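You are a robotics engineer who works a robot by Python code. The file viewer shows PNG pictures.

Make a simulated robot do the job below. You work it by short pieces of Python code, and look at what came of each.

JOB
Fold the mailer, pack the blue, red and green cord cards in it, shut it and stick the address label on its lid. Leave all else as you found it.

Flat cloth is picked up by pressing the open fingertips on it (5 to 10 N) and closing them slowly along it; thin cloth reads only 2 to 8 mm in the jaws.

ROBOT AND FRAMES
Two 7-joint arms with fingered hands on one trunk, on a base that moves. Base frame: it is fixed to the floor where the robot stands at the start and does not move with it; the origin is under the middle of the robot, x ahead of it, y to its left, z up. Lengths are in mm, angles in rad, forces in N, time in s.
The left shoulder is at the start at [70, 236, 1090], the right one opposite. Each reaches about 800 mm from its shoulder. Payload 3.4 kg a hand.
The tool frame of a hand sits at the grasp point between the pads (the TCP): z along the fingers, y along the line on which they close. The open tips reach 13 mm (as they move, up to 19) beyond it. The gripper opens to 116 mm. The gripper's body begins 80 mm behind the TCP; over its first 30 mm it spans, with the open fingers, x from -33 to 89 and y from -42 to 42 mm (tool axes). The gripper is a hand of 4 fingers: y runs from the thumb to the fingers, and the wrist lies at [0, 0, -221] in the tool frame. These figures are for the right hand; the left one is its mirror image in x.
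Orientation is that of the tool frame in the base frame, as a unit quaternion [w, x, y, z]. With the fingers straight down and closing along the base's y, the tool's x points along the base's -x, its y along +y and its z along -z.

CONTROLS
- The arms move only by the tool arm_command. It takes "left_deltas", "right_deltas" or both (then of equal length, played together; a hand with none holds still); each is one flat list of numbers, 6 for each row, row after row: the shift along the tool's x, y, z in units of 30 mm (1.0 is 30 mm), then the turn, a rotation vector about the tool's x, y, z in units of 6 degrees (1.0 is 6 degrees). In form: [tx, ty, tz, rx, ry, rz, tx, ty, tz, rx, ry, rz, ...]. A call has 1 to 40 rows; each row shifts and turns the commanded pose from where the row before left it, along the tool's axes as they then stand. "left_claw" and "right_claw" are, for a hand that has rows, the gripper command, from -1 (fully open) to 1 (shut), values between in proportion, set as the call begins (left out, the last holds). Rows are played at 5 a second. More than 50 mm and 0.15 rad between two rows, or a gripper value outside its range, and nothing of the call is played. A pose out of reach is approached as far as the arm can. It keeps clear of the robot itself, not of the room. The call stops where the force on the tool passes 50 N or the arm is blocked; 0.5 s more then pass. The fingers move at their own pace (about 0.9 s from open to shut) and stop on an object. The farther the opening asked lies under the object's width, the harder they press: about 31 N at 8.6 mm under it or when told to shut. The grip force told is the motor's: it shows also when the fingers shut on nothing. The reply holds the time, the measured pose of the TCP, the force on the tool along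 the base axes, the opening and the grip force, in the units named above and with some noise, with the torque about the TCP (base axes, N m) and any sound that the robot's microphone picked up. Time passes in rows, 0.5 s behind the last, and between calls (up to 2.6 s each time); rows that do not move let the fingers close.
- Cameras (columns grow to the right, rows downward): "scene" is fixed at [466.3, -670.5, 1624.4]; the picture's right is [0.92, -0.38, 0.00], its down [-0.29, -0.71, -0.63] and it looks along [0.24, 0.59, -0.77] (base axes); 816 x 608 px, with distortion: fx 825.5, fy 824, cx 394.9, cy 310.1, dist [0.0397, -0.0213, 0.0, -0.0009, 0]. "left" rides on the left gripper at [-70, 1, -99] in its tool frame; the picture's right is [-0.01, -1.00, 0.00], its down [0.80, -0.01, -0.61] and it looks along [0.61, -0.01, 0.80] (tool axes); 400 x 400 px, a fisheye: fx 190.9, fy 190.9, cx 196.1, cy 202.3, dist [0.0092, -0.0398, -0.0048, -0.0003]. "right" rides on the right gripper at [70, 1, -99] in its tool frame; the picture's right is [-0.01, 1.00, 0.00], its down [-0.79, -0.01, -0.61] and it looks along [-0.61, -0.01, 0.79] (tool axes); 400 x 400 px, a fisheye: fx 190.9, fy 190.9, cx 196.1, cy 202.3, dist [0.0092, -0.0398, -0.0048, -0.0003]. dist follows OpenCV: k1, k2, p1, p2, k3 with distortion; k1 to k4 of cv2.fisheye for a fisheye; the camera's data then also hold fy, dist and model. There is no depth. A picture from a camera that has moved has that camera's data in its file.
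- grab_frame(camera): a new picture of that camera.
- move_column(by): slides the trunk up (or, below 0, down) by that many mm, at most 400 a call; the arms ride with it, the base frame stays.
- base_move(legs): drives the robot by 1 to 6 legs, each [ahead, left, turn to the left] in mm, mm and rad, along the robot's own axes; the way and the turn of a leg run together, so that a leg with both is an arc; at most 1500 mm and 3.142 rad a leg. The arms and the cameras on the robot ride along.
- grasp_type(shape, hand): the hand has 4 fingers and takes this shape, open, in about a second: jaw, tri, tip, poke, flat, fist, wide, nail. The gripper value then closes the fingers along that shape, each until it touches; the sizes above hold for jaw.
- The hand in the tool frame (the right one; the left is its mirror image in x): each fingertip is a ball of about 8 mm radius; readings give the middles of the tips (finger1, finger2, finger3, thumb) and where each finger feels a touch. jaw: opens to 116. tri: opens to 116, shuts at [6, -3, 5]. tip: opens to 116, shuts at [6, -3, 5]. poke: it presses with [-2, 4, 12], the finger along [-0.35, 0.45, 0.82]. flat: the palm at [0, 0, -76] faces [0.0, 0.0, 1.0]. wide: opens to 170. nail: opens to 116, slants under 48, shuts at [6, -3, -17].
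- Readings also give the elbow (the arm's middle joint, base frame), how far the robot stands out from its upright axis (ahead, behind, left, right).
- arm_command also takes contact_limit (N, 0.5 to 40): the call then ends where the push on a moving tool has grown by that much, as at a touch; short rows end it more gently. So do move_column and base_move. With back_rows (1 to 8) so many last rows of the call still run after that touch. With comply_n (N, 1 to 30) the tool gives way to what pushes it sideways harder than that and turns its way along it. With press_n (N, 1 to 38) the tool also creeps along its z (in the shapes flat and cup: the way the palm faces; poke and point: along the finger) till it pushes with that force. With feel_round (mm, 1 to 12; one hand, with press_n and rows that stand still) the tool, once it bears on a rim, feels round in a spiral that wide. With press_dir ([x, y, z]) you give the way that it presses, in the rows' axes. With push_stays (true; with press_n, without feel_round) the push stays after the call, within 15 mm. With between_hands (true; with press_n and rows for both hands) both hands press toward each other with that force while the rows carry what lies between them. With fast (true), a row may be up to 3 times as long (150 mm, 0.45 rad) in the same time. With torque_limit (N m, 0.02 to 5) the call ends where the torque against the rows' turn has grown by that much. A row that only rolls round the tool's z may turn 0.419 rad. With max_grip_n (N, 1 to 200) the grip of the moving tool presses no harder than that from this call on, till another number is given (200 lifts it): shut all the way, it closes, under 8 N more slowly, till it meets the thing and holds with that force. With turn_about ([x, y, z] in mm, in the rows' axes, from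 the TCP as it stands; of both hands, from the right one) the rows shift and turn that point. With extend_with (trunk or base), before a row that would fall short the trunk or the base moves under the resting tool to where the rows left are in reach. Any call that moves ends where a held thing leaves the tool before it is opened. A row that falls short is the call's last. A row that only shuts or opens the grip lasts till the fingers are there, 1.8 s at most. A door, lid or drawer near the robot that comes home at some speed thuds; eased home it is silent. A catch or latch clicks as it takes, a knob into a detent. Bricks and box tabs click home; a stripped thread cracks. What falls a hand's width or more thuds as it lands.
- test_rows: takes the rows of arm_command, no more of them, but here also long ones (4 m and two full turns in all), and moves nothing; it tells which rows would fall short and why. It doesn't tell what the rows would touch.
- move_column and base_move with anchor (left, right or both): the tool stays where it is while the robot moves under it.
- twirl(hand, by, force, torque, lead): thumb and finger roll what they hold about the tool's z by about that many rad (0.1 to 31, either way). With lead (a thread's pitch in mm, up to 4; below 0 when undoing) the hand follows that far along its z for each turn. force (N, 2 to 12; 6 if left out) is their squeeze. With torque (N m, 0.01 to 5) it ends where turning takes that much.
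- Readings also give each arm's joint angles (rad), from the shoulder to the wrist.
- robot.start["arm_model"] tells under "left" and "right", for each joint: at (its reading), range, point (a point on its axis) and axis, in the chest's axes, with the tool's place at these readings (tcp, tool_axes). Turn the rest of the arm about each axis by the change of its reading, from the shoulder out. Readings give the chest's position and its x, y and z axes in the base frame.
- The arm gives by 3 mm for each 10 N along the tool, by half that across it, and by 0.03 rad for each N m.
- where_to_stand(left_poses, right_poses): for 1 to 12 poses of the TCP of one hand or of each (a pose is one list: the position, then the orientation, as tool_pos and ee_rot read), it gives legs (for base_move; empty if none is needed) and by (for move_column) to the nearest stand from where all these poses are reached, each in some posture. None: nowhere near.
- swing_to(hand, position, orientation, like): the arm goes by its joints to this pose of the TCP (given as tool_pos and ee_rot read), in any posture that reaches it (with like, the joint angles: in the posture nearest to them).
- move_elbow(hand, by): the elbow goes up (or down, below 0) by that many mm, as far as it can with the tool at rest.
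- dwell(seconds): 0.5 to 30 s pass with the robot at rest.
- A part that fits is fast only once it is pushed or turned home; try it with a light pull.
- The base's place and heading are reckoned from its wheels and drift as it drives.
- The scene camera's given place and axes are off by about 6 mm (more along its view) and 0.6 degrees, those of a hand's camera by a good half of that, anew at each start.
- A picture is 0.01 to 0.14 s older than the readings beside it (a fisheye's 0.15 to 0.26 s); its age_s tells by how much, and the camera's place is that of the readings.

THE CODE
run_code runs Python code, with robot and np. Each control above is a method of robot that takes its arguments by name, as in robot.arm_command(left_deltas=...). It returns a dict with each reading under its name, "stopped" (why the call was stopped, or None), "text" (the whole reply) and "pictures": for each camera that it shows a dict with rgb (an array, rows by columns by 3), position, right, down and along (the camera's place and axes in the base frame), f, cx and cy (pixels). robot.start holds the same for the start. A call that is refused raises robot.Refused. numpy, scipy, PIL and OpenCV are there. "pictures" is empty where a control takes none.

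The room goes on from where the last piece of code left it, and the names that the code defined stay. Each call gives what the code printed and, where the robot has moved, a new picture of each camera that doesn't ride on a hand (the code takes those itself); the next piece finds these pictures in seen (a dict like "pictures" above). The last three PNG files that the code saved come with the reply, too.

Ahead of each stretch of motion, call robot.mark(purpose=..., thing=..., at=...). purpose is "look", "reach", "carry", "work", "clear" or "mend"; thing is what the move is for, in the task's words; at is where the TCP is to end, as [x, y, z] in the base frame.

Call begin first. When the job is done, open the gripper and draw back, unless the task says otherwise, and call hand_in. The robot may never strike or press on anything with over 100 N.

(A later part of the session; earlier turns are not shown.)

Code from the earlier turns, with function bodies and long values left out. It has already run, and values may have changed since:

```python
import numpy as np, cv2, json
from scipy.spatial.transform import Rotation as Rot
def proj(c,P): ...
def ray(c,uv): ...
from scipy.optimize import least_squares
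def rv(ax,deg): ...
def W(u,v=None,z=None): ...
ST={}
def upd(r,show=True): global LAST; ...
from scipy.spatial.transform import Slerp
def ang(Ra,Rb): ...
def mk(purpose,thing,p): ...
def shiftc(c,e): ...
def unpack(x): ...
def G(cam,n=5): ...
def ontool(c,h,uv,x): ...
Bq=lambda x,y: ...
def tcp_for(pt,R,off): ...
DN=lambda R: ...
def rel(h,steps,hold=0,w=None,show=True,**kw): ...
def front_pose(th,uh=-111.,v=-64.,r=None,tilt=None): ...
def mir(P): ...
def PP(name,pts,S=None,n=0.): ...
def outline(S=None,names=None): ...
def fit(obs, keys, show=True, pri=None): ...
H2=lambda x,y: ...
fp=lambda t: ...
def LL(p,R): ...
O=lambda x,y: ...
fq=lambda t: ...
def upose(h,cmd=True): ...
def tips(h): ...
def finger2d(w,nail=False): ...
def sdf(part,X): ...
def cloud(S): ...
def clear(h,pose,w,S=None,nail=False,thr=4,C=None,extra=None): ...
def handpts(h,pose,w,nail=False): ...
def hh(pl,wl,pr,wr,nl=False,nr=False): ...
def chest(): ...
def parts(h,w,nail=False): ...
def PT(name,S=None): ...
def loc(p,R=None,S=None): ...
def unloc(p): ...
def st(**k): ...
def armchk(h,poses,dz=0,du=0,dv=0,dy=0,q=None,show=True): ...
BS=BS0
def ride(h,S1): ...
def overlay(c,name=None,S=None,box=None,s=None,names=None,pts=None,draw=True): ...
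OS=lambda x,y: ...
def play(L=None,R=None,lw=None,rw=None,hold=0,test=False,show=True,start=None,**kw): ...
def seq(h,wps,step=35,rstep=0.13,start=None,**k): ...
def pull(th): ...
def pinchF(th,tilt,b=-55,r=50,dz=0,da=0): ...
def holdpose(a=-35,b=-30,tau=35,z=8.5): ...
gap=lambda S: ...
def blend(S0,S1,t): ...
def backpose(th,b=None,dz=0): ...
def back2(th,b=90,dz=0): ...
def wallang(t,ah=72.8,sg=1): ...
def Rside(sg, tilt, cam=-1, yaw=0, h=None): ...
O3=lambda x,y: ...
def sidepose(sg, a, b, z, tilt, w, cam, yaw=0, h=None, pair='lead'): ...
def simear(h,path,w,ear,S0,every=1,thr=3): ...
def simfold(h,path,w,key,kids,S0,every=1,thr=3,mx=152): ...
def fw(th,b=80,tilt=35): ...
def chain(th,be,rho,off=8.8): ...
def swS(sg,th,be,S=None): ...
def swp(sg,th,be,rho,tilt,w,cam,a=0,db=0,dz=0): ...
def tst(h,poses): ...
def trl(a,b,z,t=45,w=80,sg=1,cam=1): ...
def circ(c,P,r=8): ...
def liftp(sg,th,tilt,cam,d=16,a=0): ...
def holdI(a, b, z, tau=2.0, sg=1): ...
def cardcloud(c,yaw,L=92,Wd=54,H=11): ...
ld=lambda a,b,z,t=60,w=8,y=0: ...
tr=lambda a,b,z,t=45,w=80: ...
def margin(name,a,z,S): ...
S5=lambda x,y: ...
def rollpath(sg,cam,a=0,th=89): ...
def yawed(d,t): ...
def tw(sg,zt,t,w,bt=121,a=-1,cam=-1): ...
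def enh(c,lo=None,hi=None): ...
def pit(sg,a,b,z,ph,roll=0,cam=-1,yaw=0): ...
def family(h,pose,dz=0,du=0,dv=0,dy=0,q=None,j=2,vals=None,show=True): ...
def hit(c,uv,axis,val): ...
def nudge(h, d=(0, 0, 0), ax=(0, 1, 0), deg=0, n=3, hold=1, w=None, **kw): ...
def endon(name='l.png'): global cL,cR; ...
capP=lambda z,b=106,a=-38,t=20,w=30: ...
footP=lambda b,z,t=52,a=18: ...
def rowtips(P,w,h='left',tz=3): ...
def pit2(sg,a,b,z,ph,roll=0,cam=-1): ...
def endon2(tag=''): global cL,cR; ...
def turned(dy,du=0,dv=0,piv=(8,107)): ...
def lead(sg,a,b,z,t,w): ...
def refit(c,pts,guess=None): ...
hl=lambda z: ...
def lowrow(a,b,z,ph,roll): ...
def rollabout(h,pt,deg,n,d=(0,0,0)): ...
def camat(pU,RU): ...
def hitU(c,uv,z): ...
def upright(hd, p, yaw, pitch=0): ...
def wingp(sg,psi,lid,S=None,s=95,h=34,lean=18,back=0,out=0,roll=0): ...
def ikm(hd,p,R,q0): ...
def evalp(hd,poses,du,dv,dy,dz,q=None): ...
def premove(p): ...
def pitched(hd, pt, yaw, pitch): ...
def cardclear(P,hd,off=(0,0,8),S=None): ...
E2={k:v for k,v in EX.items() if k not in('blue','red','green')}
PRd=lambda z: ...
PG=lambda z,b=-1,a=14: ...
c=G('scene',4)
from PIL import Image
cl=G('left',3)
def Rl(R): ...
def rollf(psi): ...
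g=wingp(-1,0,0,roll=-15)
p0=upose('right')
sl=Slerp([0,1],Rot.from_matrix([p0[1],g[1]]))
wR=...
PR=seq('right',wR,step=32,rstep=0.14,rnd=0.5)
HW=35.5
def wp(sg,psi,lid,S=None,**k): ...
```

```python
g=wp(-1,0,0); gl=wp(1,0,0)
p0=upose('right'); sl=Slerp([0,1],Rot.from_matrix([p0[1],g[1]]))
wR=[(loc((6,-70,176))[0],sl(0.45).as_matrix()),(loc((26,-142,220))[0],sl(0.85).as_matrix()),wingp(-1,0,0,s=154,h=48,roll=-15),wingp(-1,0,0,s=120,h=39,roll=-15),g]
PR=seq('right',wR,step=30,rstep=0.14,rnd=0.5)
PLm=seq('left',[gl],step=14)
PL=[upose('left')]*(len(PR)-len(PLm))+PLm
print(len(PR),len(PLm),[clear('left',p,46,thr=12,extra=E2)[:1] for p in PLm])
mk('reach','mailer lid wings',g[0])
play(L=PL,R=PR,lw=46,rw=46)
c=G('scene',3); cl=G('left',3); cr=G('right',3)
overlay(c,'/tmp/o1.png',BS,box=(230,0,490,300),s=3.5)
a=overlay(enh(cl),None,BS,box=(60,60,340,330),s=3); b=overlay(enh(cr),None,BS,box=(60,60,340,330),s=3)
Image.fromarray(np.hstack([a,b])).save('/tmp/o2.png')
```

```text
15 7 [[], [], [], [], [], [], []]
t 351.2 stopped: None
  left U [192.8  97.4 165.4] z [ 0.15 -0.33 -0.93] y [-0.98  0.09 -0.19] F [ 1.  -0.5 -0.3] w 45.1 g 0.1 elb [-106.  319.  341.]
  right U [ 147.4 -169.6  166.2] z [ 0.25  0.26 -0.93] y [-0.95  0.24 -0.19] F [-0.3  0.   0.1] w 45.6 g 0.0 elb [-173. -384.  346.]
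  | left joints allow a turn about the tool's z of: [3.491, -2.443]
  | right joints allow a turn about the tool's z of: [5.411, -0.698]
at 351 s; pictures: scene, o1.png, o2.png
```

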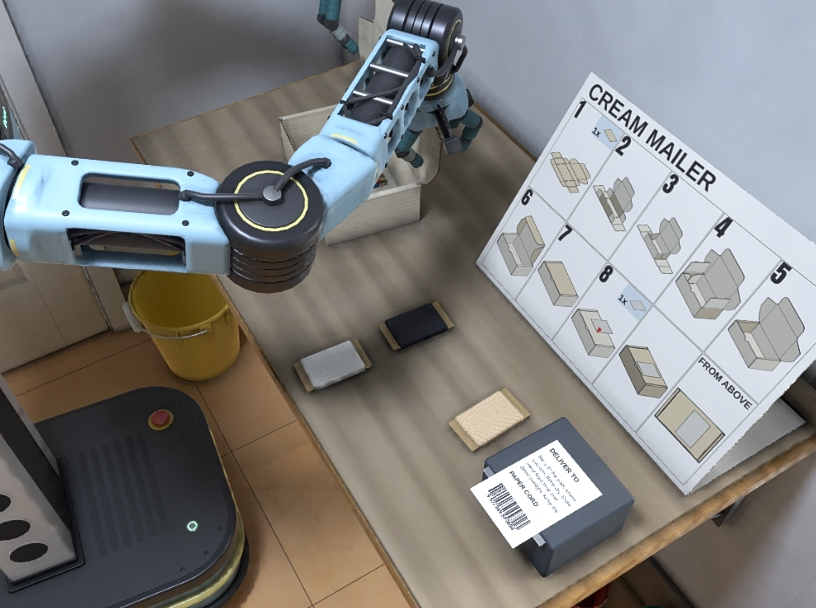

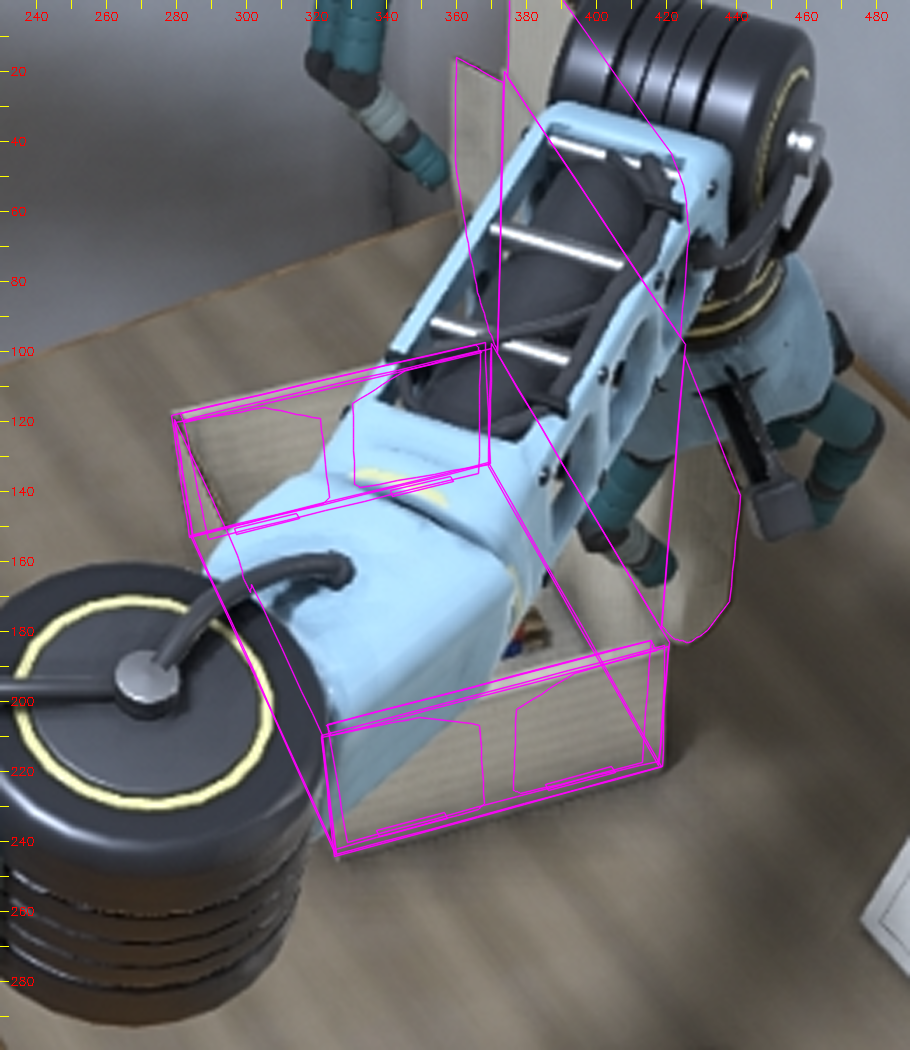

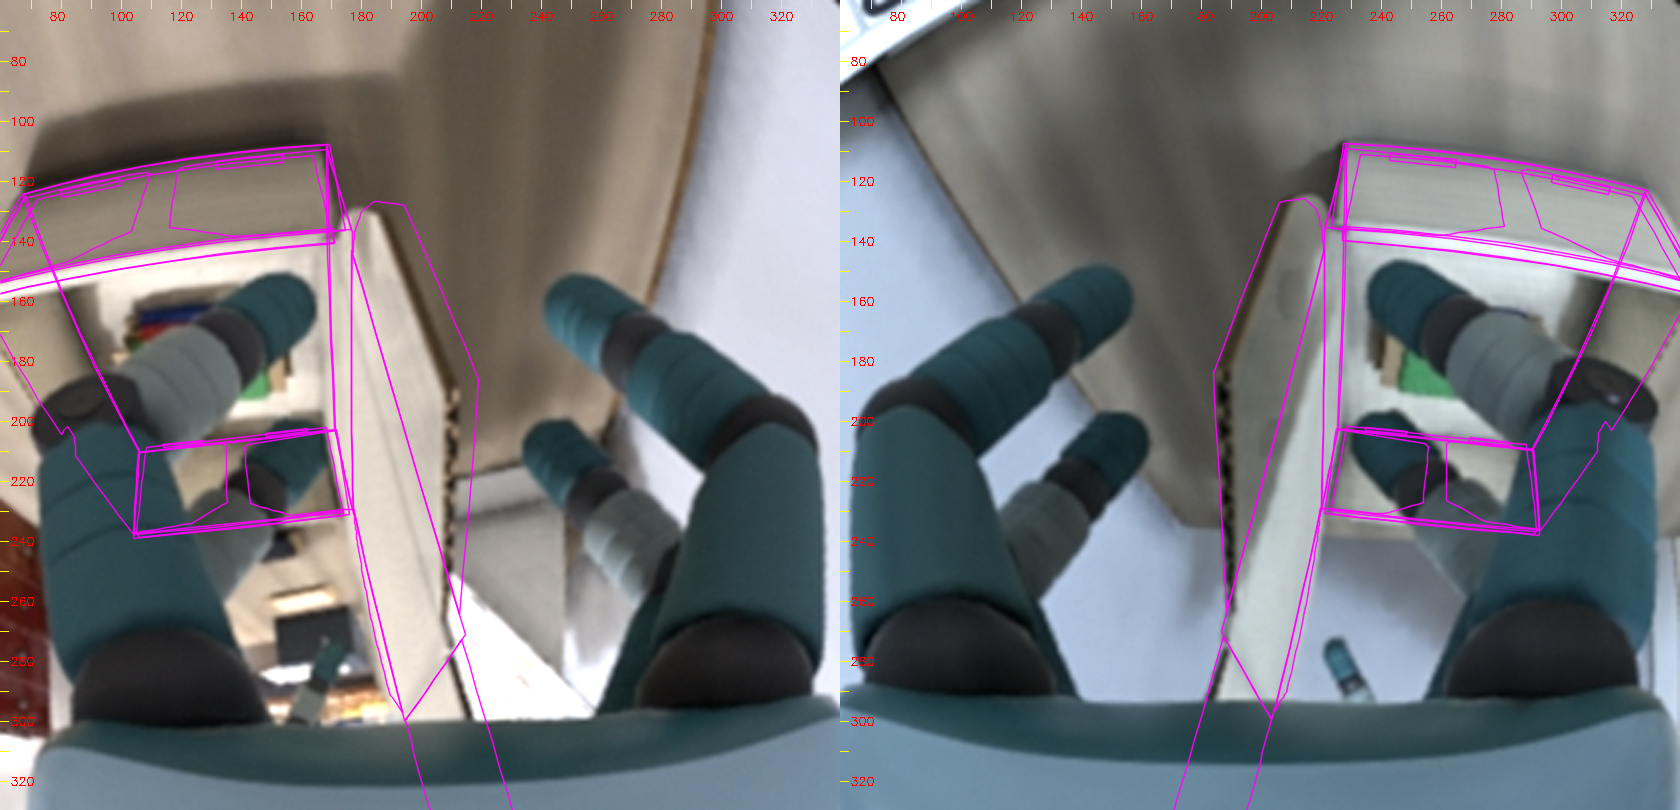

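```python
BS['B']=87.5
mk('reach','mailer lid wings',wp(-1,0,0)[0])
play(L=[wp(1,0,0)],R=[wp(-1,0,0)],lw=0,rw=0,hold=6,max_grip_n=12)
print([k for k in ST if 'touch' in k or 'feel' in k]); print(LAST['text'])
for h in('left','right'): print(h,unloc(upose(h,False)[0]).round(1),np.array([unloc(x) for x in tips(h)]).round(1))
cl=G('left',3); cr=G('right',3)
a=overlay(enh(cl),None,BS,box=(60,60,340,330),s=3); b=overlay(enh(cr),None,BS,box=(60,60,340,330),s=3)
Image.fromarray(np.hstack([a,b])).save('/tmp/o2.png')
```

```text
t 353.1 stopped: None
  left U [189.   97.5 162.5] z [ 0.17 -0.34 -0.93] y [-0.97  0.09 -0.21] F [-0.3 -0.7 -0.3] w 0.2 g 11.6 elb [-113.  327.  337.]
  right U [ 144.4 -167.8  160.6] z [ 0.26  0.26 -0.93] y [-0.95  0.24 -0.2 ] F [-0.1  1.   0.3] w 0.0 g 12.0 elb [-171. -389.  346.]
  | left_mean force: [-0.03, -0.16, 0.07]
  | left_touch: [[-19.0, 3.8, 6.9], [18.1, 3.0, 7.3], [18.7, -0.3, 2.6], [-18.6, 0.0, 2.5]]
  | right_mean force: [-0.1, -0.16, 0.17]
  | right_touch: [[19.2, 4.3, 5.8], [-18.0, 3.3, 5.8], [-19.3, -1.2, 3.1], [18.4, 0.2, 3.3]]
  | left joints allow a turn about the tool's z of: [3.491, -2.443]
  | right joints allow a turn about the tool's z of: [5.411, -0.698]
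['right_touch', 'left_touch']
time_s: 353.1
left_tool_pos: [850.9, 391.3, 925.8]
left_ee_rot: [0.037, 0.697, -0.691, 0.187]
left_wrist_force: [-0.2, -0.7, -0.3]
left_mean force: [-0.03, -0.16, 0.07]
left_torque: [-0.01, 0.07, -0.01]
left_width: 0.2
left_finger_force: 11.6
left_shape: jaw
left_fingertips: [[-18.9, 10.5, 5.4], [18.5, 9.0, 4.8], [18.3, -7.5, 5.8], [-18.2, -5.8, 4.7]]
left_touch: [[-19.0, 3.8, 6.9], [18.1, 3.0, 7.3], [18.7, -0.3, 2.6], [-18.6, 0.0, 2.5]]
left_joint angles: [1.248, 0.63, -1.122, 1.222, -1.726, 1.37, 0.494]
left_elbow: [520.5, 577.8, 1100.7]
right_tool_pos: [842.5, 122.4, 923.9]
right_ee_rot: [0.183, -0.666, 0.723, 0.032]
right_wrist_force: [-0.2, 1.0, 0.3]
right_mean force: [-0.1, -0.16, 0.17]
right_torque: [-0.03, 0.03, 0.02]
right_width: 0.0
right_finger_force: 12.0
right_shape: jaw
right_fingertips: [[18.3, 8.6, 5.3], [-18.3, 8.3, 4.1], [-18.7, -6.3, 3.9], [18.1, -5.0, 6.2]]
right_touch: [[19.2, 4.3, 5.8], [-18.0, 3.3, 5.8], [-19.3, -1.2, 3.1], [18.4, 0.2, 3.3]]
right_joint angles: [1.314, 0.483, -1.271, 1.302, 1.349, -1.306, -2.274]
right_elbow: [560.3, -139.7, 1109.4]
left joints allow a turn about the tool's z of: [3.491, -2.443]
right joints allow a turn about the tool's z of: [5.411, -0.698]
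trunk travel left (down, up): [-667.0, 273.0]
robot x, y, heading: [232.8, 197.0, 0.016]
stands out: [664.0, 263.0, 451.0, 413.0]
chest position: [236.4, 195.3, 1162.5]
chest axes: [[0.9998, 0.0189, -0.0037], [-0.0189, 0.9998, -0.0004], [0.0036, 0.0004, 1.0]]
left [ 78.3 134.5 162.5] [[ 69.1 150.  149.4]
 [ 70.7 114.8 162. ]
 [ 87.  115.9 164.4]
 [ 84.9 150.8 153.7]]
right [  79.3 -134.5  160.6] [[  71.8 -149.7  148.4]
 [  72.3 -115.3  160.8]
 [  86.5 -116.1  164. ]
 [  85.3 -150.3  150.3]]
at 353 s; pictures: scene, o2.png
```

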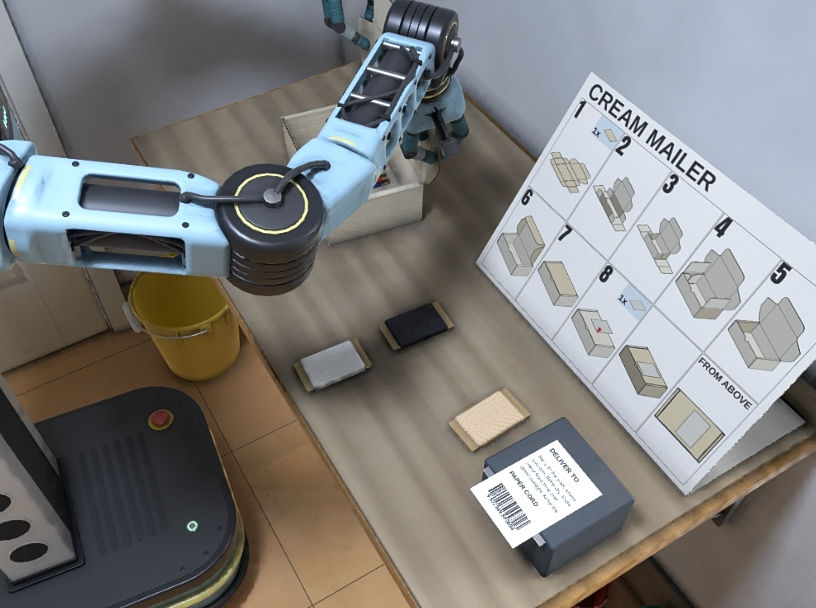

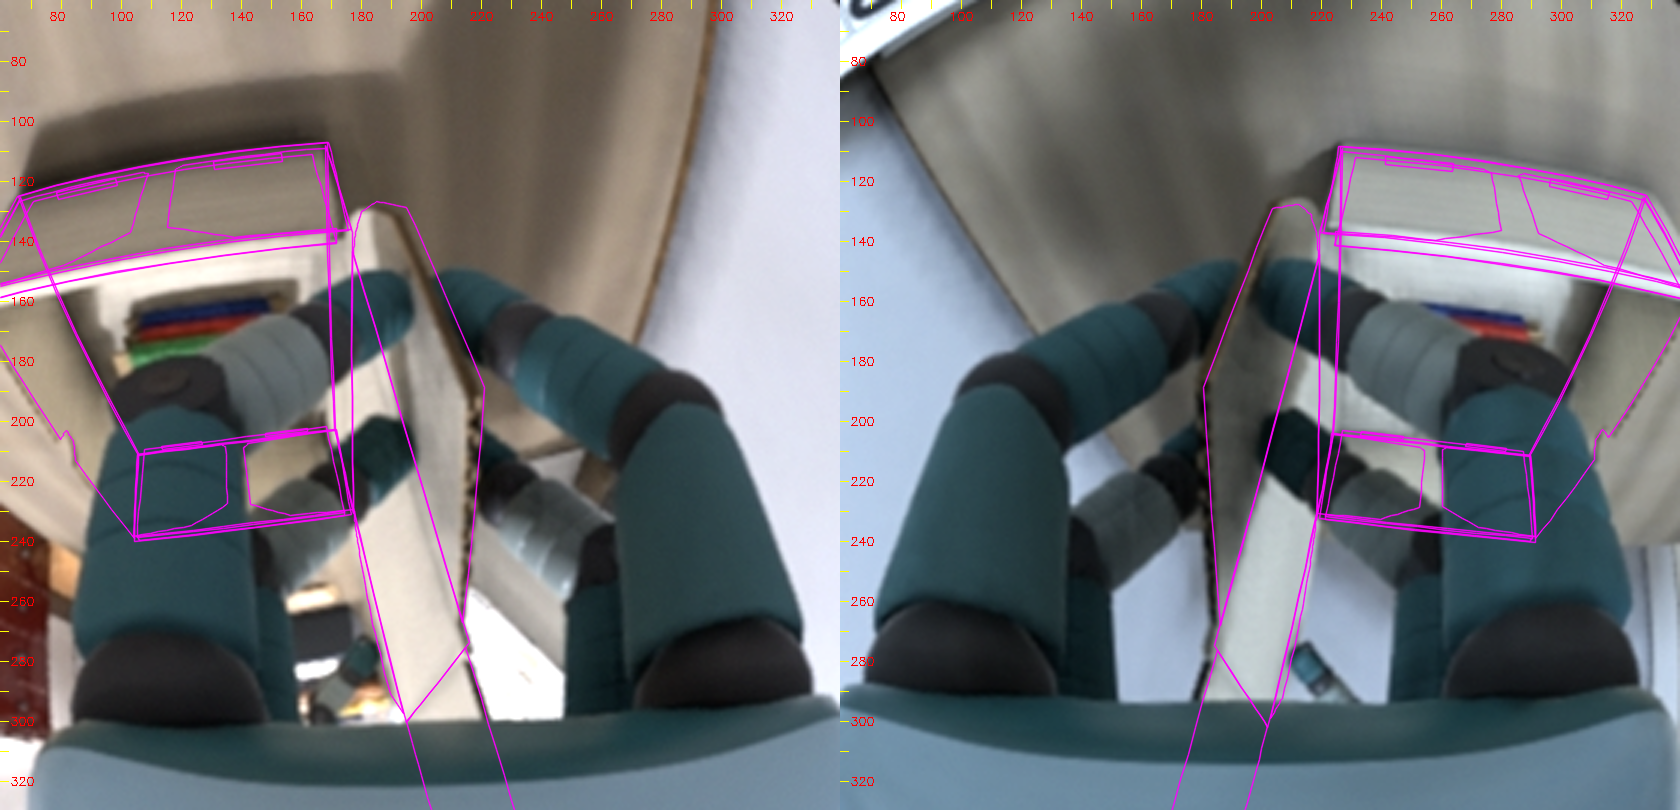

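```python
GP={}
for hd,sg in(('left',1),('right',-1)):
    p,R=upose(hd,False); m=p+R[:,2]*5; Rw,t=PT('wL' if sg>0 else 'wR',BS); q=(m-t)@Rw; GP[sg]=(q[0]-141,abs(q[1])-99.5,q[2]); print(hd,np.round(GP[sg],1))
def wp2(sg,psi,lid,S=None,back=0,out=0,roll=None):
    s,h,n=GP[sg]; ro=float(np.interp(psi,[0,95],[-15,18]))+2*min(lid/15,1) if roll is None else roll
    p,R=wingp(sg,psi,lid,S,s=s,h=h,roll=ro,back=back+5,out=out-n*max(0,1-psi/40)); return p,R
n=15; w=np.ones(n); w[0]=w[-1]=.5; T_=np.cumsum(w)/w.sum()
PL=[wp2(1,95*t,0) for t in T_]; PR=[wp2(-1,95*t,0) for t in T_]
print(max(ang(a[1],b[1]) for a,b in zip(PL[:-1],PL[1:])))
mk('work','mailer lid wings',PR[-1][0])
play(L=PL,R=PR,hold=1)
BS.update(wL=95,wR=95)
c=G('scene',3); cl=G('left',3); cr=G('right',3)
overlay(c,'/tmp/o1.png',BS,box=(230,0,490,300),s=3.5)
a=overlay(enh(cl),None,BS,box=(30,30,370,330),s=2.5); b=overlay(enh(cr),None,BS,box=(30,30,370,330),s=2.5)
Image.fromarray(np.hstack([a,b])).save('/tmp/o2.png')
```

```text
left [89.8 33.5  0.3]
right [87.9 33.6 -0.8]
0.11272013432023074
t 357.1 stopped: None
  left U [151.3  68.  163.7] z [ 0.22 -0.32 -0.92] y [-0.15 -0.94  0.29] F [ 0.3  3.  -0.5] w 0.2 g 11.9 elb [-122.  341.  318.]
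  right U [ 117.  -126.3  162.1] z [ 0.32  0.23 -0.92] y [0.17 0.94 0.3 ] F [-0.1 -2.6 -0.2] w 0.0 g 11.7 elb [-178. -384.  323.]
  | left_touch: [[-18.9, 4.9, 3.3], [18.5, 4.4, 2.9], [19.1, 0.0, 5.1], [-18.3, 1.2, 5.6]]
  | right_touch: [[19.1, 3.8, 3.1], [-17.9, 3.8, 3.1], [-18.5, 0.3, 4.8], [18.0, 1.4, 5.3]]
  | left joints allow a turn about the tool's z of: [5.236, -0.698]
  | right joints allow a turn about the tool's z of: [4.189, -2.443]
at 357 s; pictures: scene, o1.png, o2.png
```

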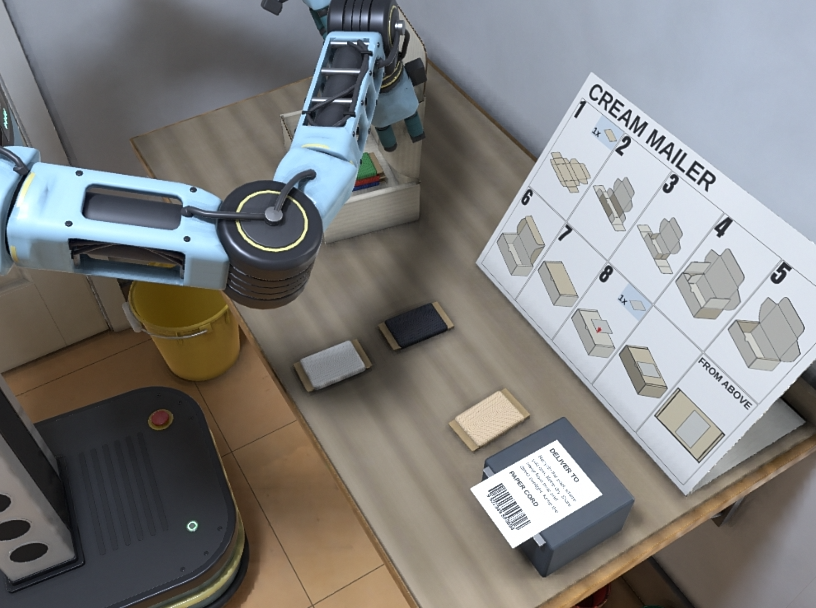

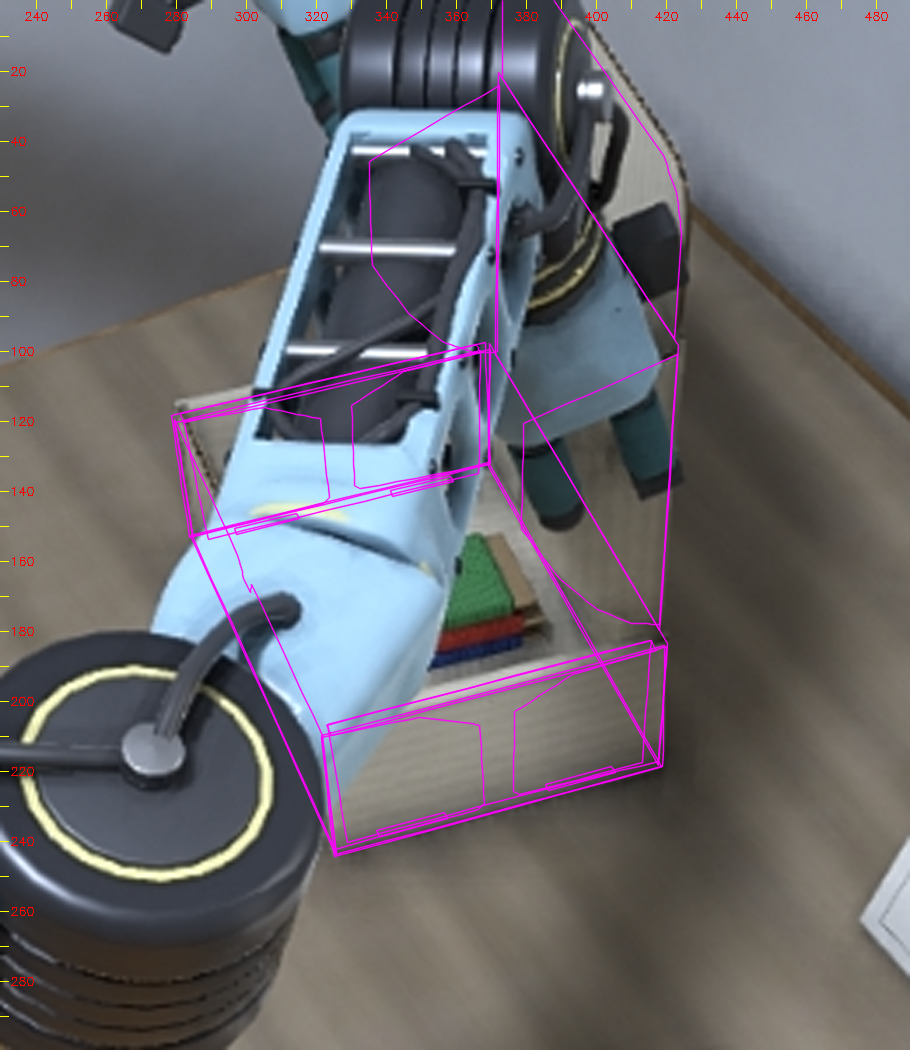

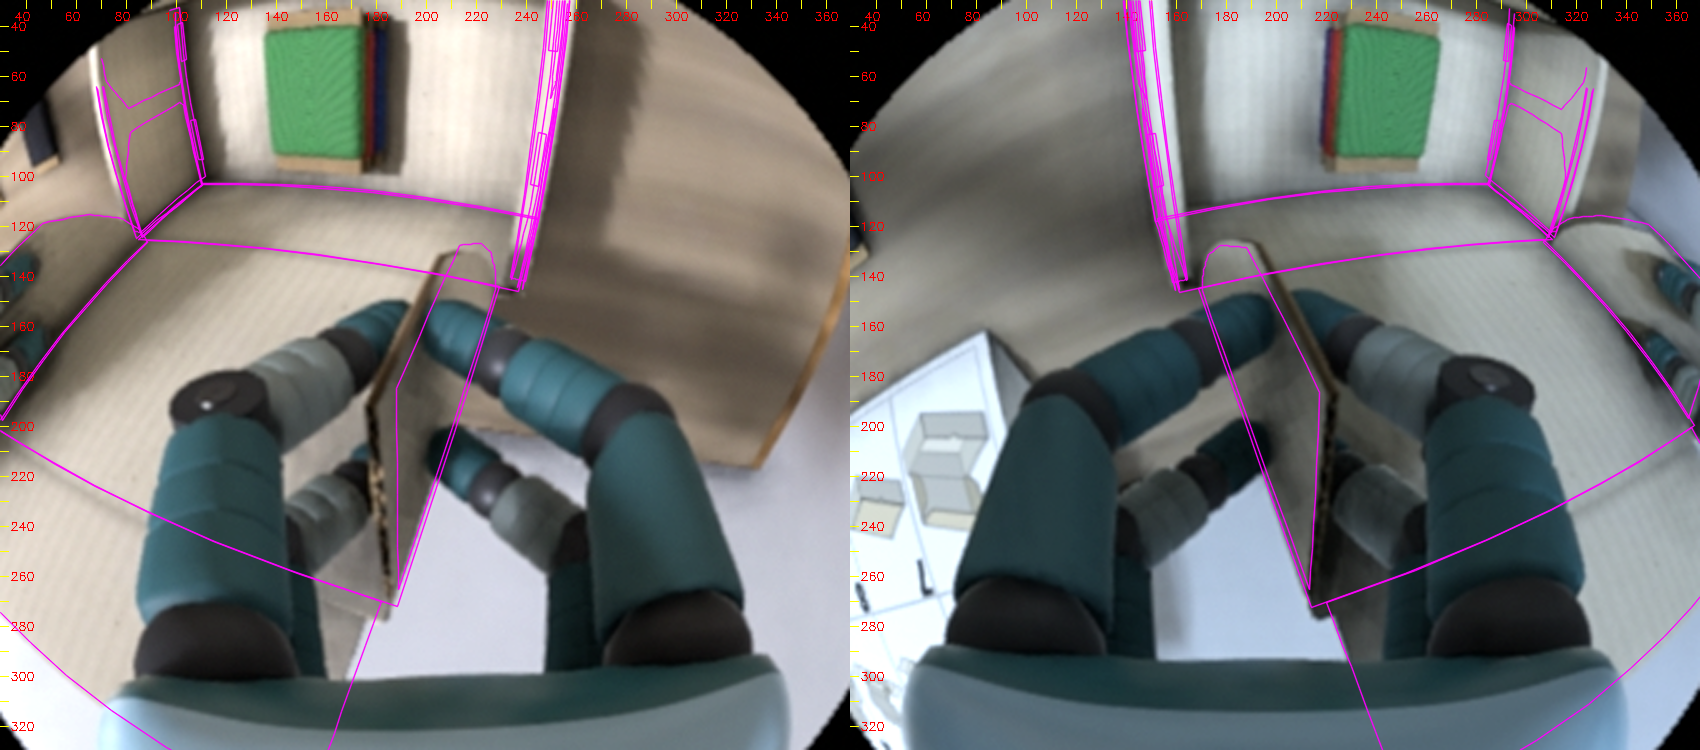

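```python
overlay(c,'/tmp/o1.png',BS,box=(270,90,440,260),s=6.5,draw=False)
a=overlay(enh(cl),None,BS,box=(60,20,280,200),s=4,draw=False); b=overlay(enh(cr),None,BS,box=(130,20,350,200),s=4,draw=False)
Image.fromarray(np.hstack([a,b])).save('/tmp/o2.png')
for h in('left','right'): print(h,np.array([unloc(x) for x in tips(h)]).round(1))
for nm,cc in(('s',c),('l',cl),('r',cr)):
    print(nm,{k:proj(cc,W(loc(v)[0]))[0].round(1).tolist() for k,v in dict(FRb=(-74,-111.7,0),BRb=(74,-111.7,0),FRt=(-73.5,-111.7,69),BRt=(73.5,-111.7,69),FLt=(-73.5,111.7,69),BLt=(73.5,111.7,69)).items()})
```

```text
left [[ 29.5  86.  156.4]
 [ 65.8  91.2 166.3]
 [ 65.2 104.5 164.7]
 [ 29.4 100.2 153.8]]
right [[  29.2  -86.9  154.9]
 [  64.8  -90.1  166.1]
 [  64.  -104.3  162.1]
 [  29.1  -99.4  152. ]]
s {'FRb': [325.1, 245.1], 'BRb': [419.7, 219.3], 'FRt': [321.7, 210.3], 'BRt': [420.0, 184.5], 'FLt': [278.2, 117.2], 'BLt': [367.7, 96.3]}
l {'FRb': [98.4, 30.3], 'BRb': [109.7, 103.9], 'FRt': [65.5, 42.8], 'BRt': [83.1, 124.9], 'FLt': [259.0, 11.4], 'BLt': [240.0, 145.9]}
r {'FRb': [136.5, 17.1], 'BRb': [150.5, 118.7], 'FRt': [139.1, 10.6], 'BRt': [158.1, 146.6], 'FLt': [329.1, 43.7], 'BLt': [312.3, 124.7]}
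at 357 s; pictures: o1.png, o2.png
```

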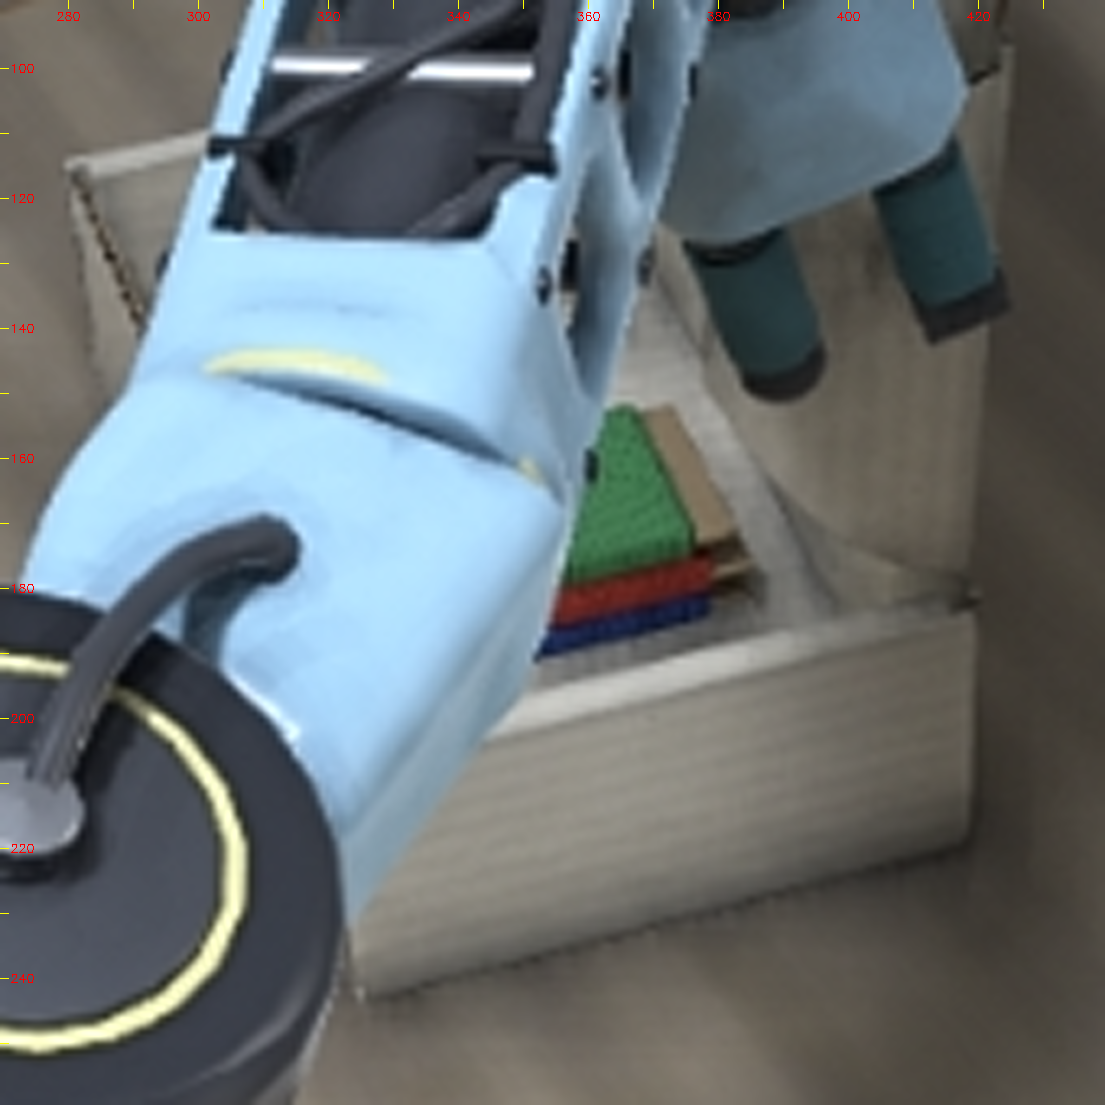

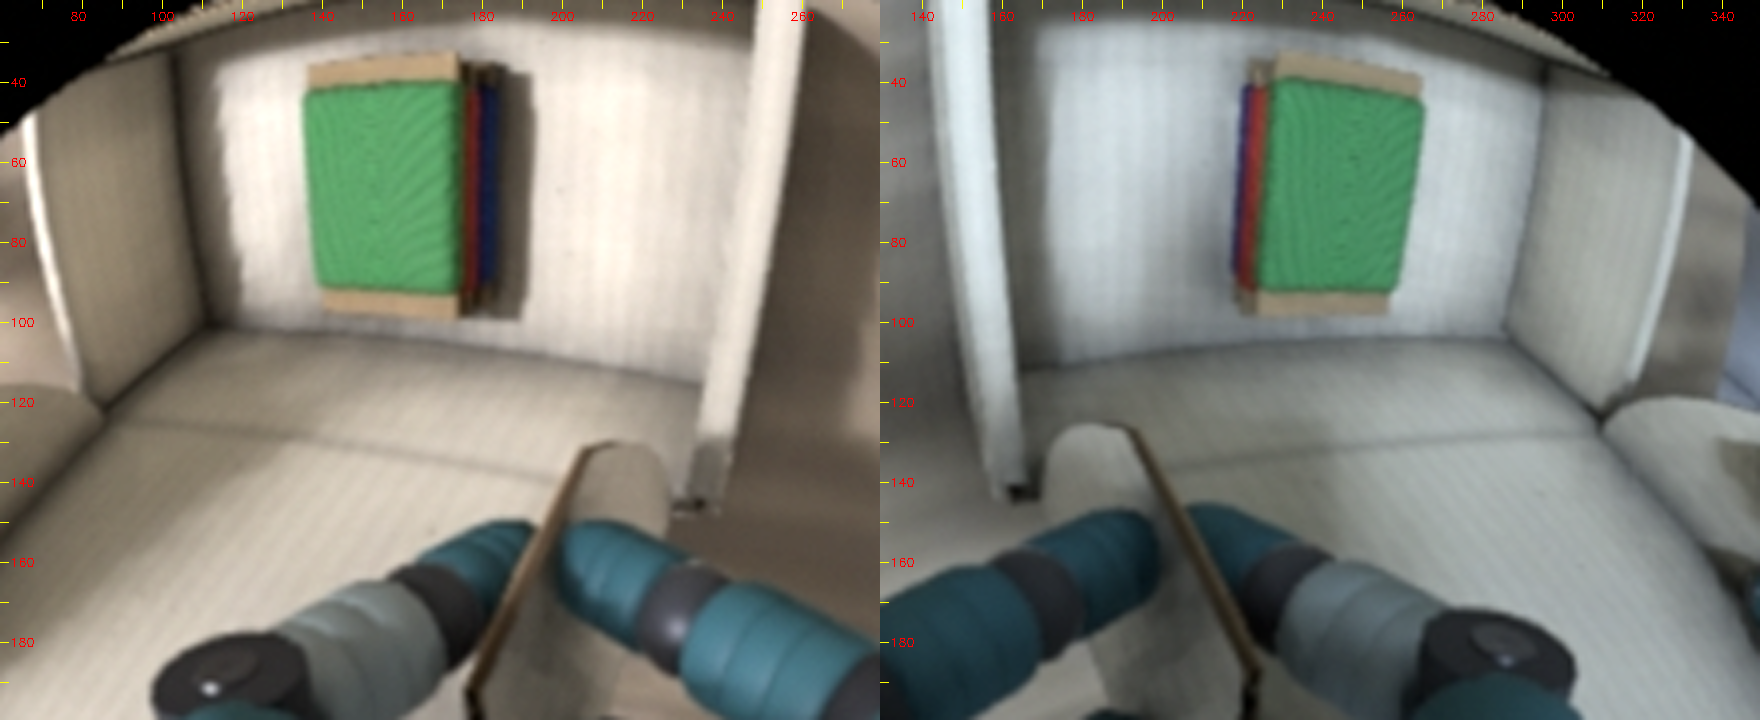

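```python
LID=50
for hd,sg in(('left',1),('right',-1)):
    S=st(lid=LID); print([x for x in clear(hd,wp2(sg,95,LID),2.3,S,thr=12,extra=E2) if x[1] not in('wL','wR','lid')])
n=13; w=np.ones(n); w[0]=w[-1]=.5; w[-2]=.8; T_=np.cumsum(w)/w.sum()
up=lambda P,d:(P[0]+np.array([0,0,d]),P[1])
PL=[up(wp2(1,95,LID*t),0.8*t) for t in T_]; PR=[up(wp2(-1,95,LID*t),0.8*t) for t in T_]
mk('work','mailer lid',PR[-1][0])
play(L=PL,R=PR,hold=1)
BS.update(lid=LID)
c=G('scene',3); cl=G('left',3); cr=G('right',3)
overlay(c,'/tmp/o1.png',BS,box=(230,0,490,300),s=3.5)
a=overlay(enh(cl),None,BS,box=(30,30,370,330),s=2.5); b=overlay(enh(cr),None,BS,box=(30,30,370,330),s=2.5)
Image.fromarray(np.hstack([a,b])).save('/tmp/o2.png')
for h in('left','right'): print(h,np.array([unloc(x) for x in tips(h)]).round(1),ST[h+'_joint angles'])
```

```text
[(7.7, 'iL', 'thd'), (7.7, 'sL', 'thd'), (8.9, 'oL', 'thd'), (11.6, 'oL', 'thm'), (11.7, 'sL', 'thm')]
[(6.4, 'iR', 'thd'), (6.4, 'sR', 'thd'), (7.6, 'oR', 'thd'), (10.4, 'oR', 'thm'), (10.4, 'sR', 'thm')]
t 360.8 stopped: None
  left U [ 88.8  78.2 105.6] z [ 0.81 -0.46 -0.37] y [-0.42 -0.89  0.2 ] F [-1.6 -0.7 -0.5] w 0.2 g 12.0 elb [-341.  351.  163.]
  right U [  58.  -116.8  106.3] z [ 0.92  0.17 -0.36] y [-0.1   0.98  0.2 ] F [ 0.8 -0.8  2.5] w 0.0 g 12.4 elb [-264. -430.  244.]
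  | left_touch: [[-19.5, 4.8, 2.6], [17.7, 2.7, 2.1], [18.9, -0.8, 5.3], [-19.5, 0.2, 5.5]]
  | right_touch: [[18.5, 5.2, 2.5], [-17.7, 2.6, 2.6], [-19.4, -0.8, 5.0], [18.1, -0.1, 5.8]]
  | left joints allow a turn about the tool's z of: [4.887, -1.745]
  | right joints allow a turn about the tool's z of: [4.189, -4.014]
left [[-23.3  86.4  88.2]
 [ -8.2  90.9 123.9]
 [ -4.9 104.8 120.9]
 [-20.1  99.6  86.3]] [-0.133, 0.559, -0.309, 2.101, -2.862, 0.565, 2.004]
right [[ -19.6  -87.7   89.4]
 [  -4.8  -91.4  124. ]
 [  -1.4 -105.1  120.5]
 [ -16.9 -100.1   87.5]] [0.812, 0.709, -1.51, 2.047, -0.354, -1.063, 0.143]
at 361 s; pictures: scene, o1.png, o2.png
```

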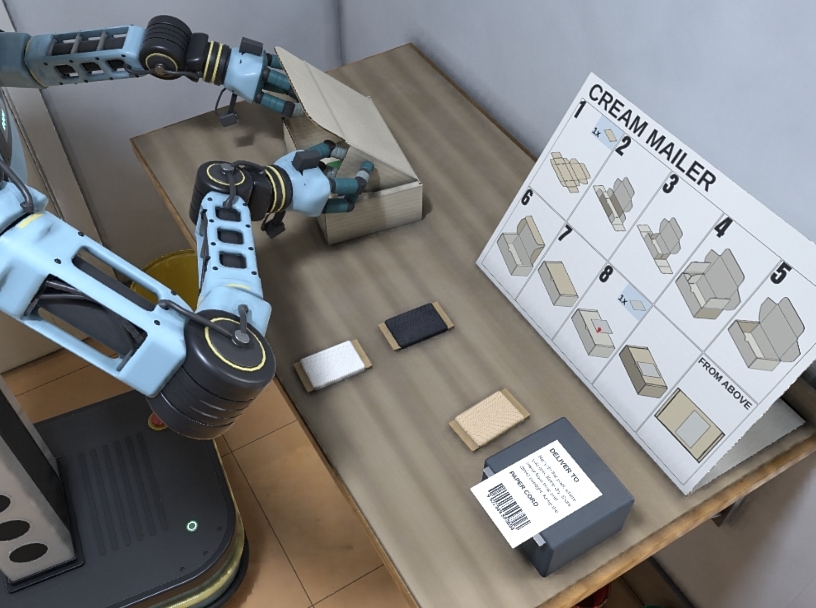

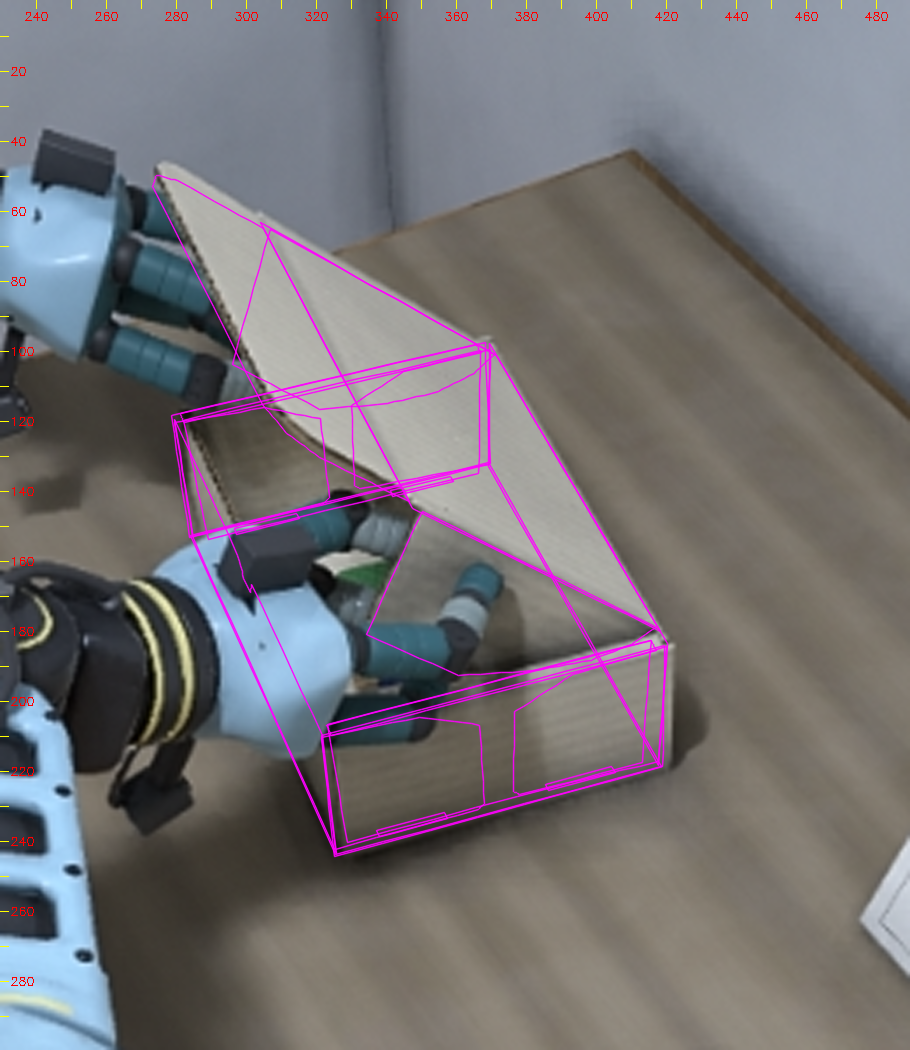

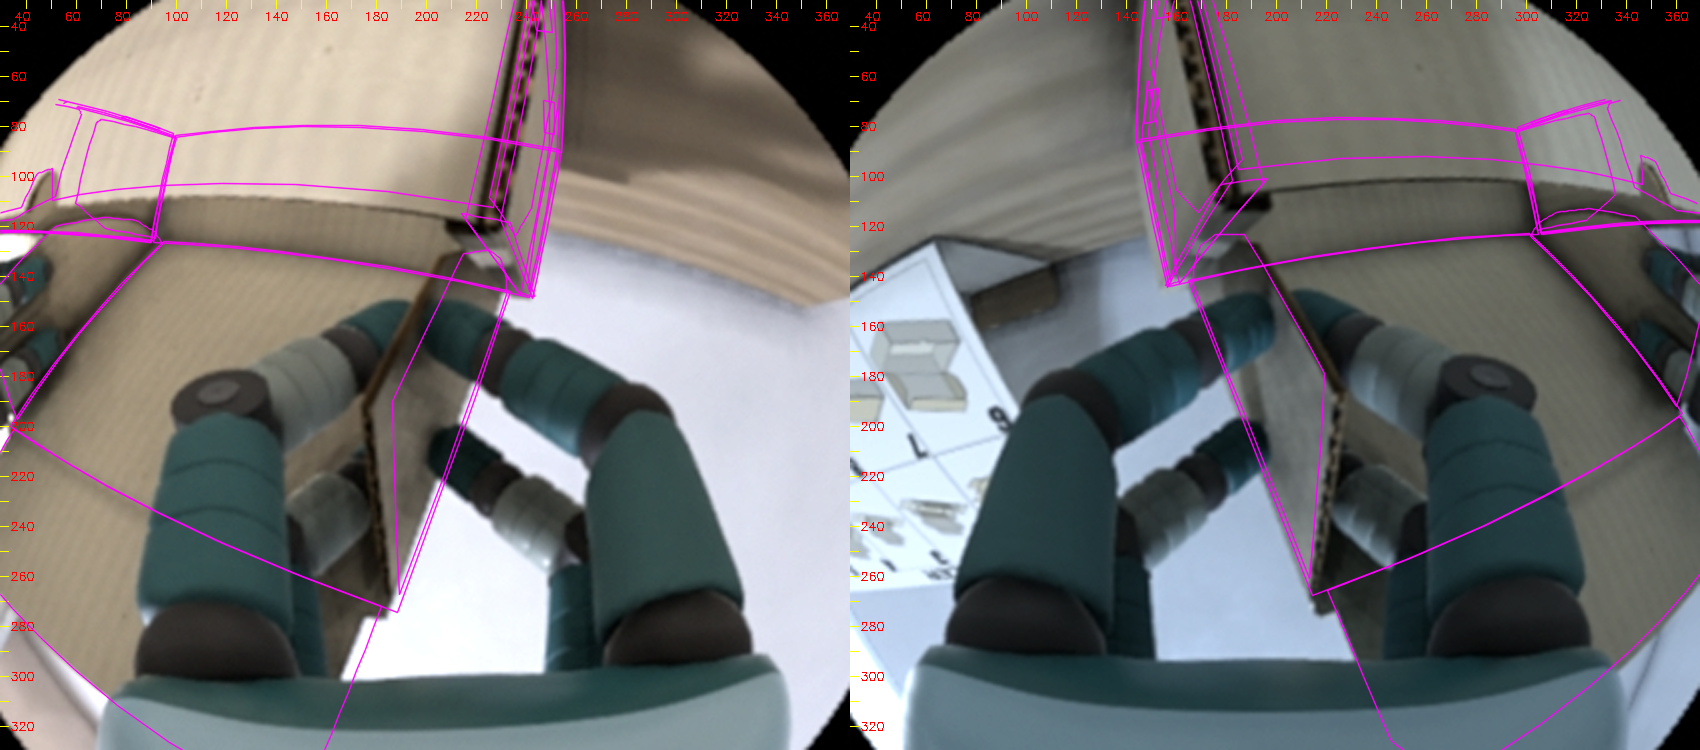

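```python
overlay(c,'/tmp/o1.png',BS,box=(262,35,440,255),s=5.5,draw=False)
for k,(n,ab) in dict(tipL=('T',(343.5,75)),tipR=('T',(343.5,-75)),hL=('lid',(279,100)),hR=('lid',(279,-100)),bL=('lid',(141,100)),bR=('lid',(141,-100))).items(): print(k,proj(c,W(PP(n,[ab],BS,0.0)))[0].round(1))
```

```text
tipL [273.5  52.4]
tipR [304.7 114.6]
hL [304.1  62.8]
hR [347.8 144.5]
bL [371.5 100.6]
bR [418.4 179.4]
at 361 s; pictures: o1.png
```

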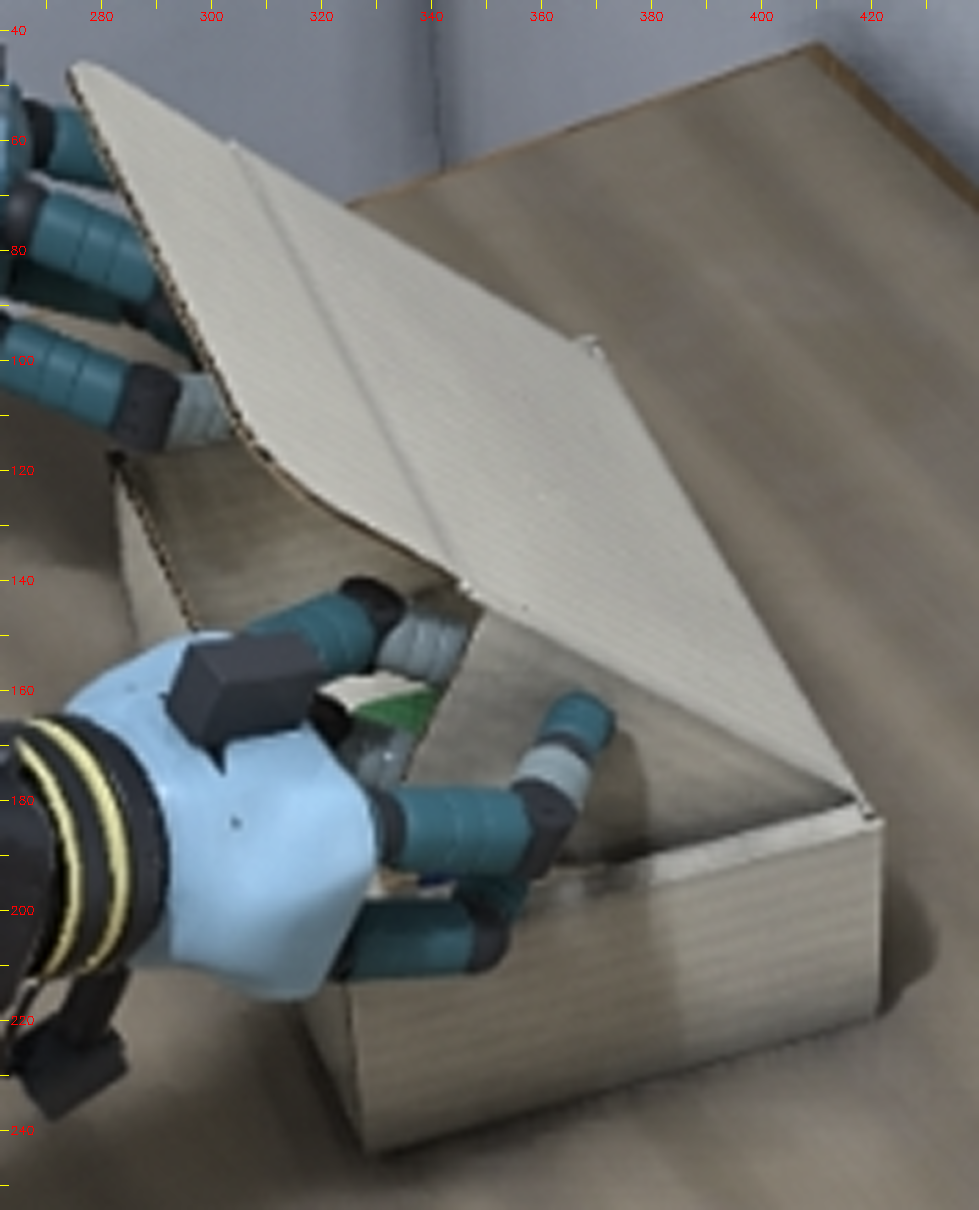

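```python
def fit3(obs,keys,pri=0.02,show=True,S0=None):
    # obs: (cam,pixel,panel,(a,b,n))
    S0=S0 or BS; x0=np.array([S0[k] for k in keys],float)
    def f(x):
        S=dict(S0); S.update(zip(keys,x)); r=[]
        for c_1,q,n,ab in obs:
            P=W(PP(n,[ab],S)[0]); d=ray(c_1,q); e=P-c_1['position']; r+=list(e-d*(e@d))
        return np.r_[r,pri*(x-x0)]
    s=least_squares(f,x0,loss='soft_l1',f_scale=1.5); S=dict(S0); S.update(zip(keys,[float(v) for v in s.x]))
    if show: print({k:round(S[k],1) for k in keys},np.linalg.norm(s.fun[:3*len(obs)].reshape(-1,3),axis=1).round(1))
    return S
obs=[(c,(328,244),'base',(-74,-111.7,0)),(c,(421.3,219),'base',(74,-111.7,0)),(c,(421.8,184),'base',(73.5,-111.7,68)),(c,(282,116.5),'base',(-73.5,110,68)),
 (c,(304,60.5),'lid',(279,100,-1.1)),(c,(346.3,141.5),'lid',(279,-100,-1.1)),(c,(274,48),'T',(343.5,75,-.5)),(c,(306,114),'T',(343.5,-75,-.5)),
 (cl,(176,190),'wL',(253,159.5,0)),(cr,(226,189),'wR',(253,-159.5,0)),(cl,(183,277),'lid',(279,100,0)),(cr,(217,276),'lid',(279,-100,0))]
S1=fit3(obs,['u','v','yaw','lid','T','wL','wR'])
S2=fit3(obs[:8],['u','v','yaw','lid','T'])
a=overlay(enh(cl),None,S1,box=(30,30,370,330),s=2.5); b=overlay(enh(cr),None,S1,box=(30,30,370,330),s=2.5)
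Image.fromarray(np.hstack([a,b])).save('/tmp/o2.png')
overlay(c,'/tmp/o1.png',S1,box=(262,35,440,255),s=4.5)
```

```text
{'u': 89.2, 'v': -21.3, 'yaw': -9.5, 'lid': 49.0, 'T': 0.8, 'wL': 101.1, 'wR': 98.2} [3.9 2.1 2.4 6.5 1.7 4.7 3.6 1.7 1.1 3.5 4.3 5.8]
{'u': 92.8, 'v': -19.9, 'yaw': -10.1, 'lid': 50.8, 'T': -1.6} [2.7 1.7 1.  2.3 3.1 4.  4.4 1. ]
at 361 s; pictures: o2.png, o1.png
```

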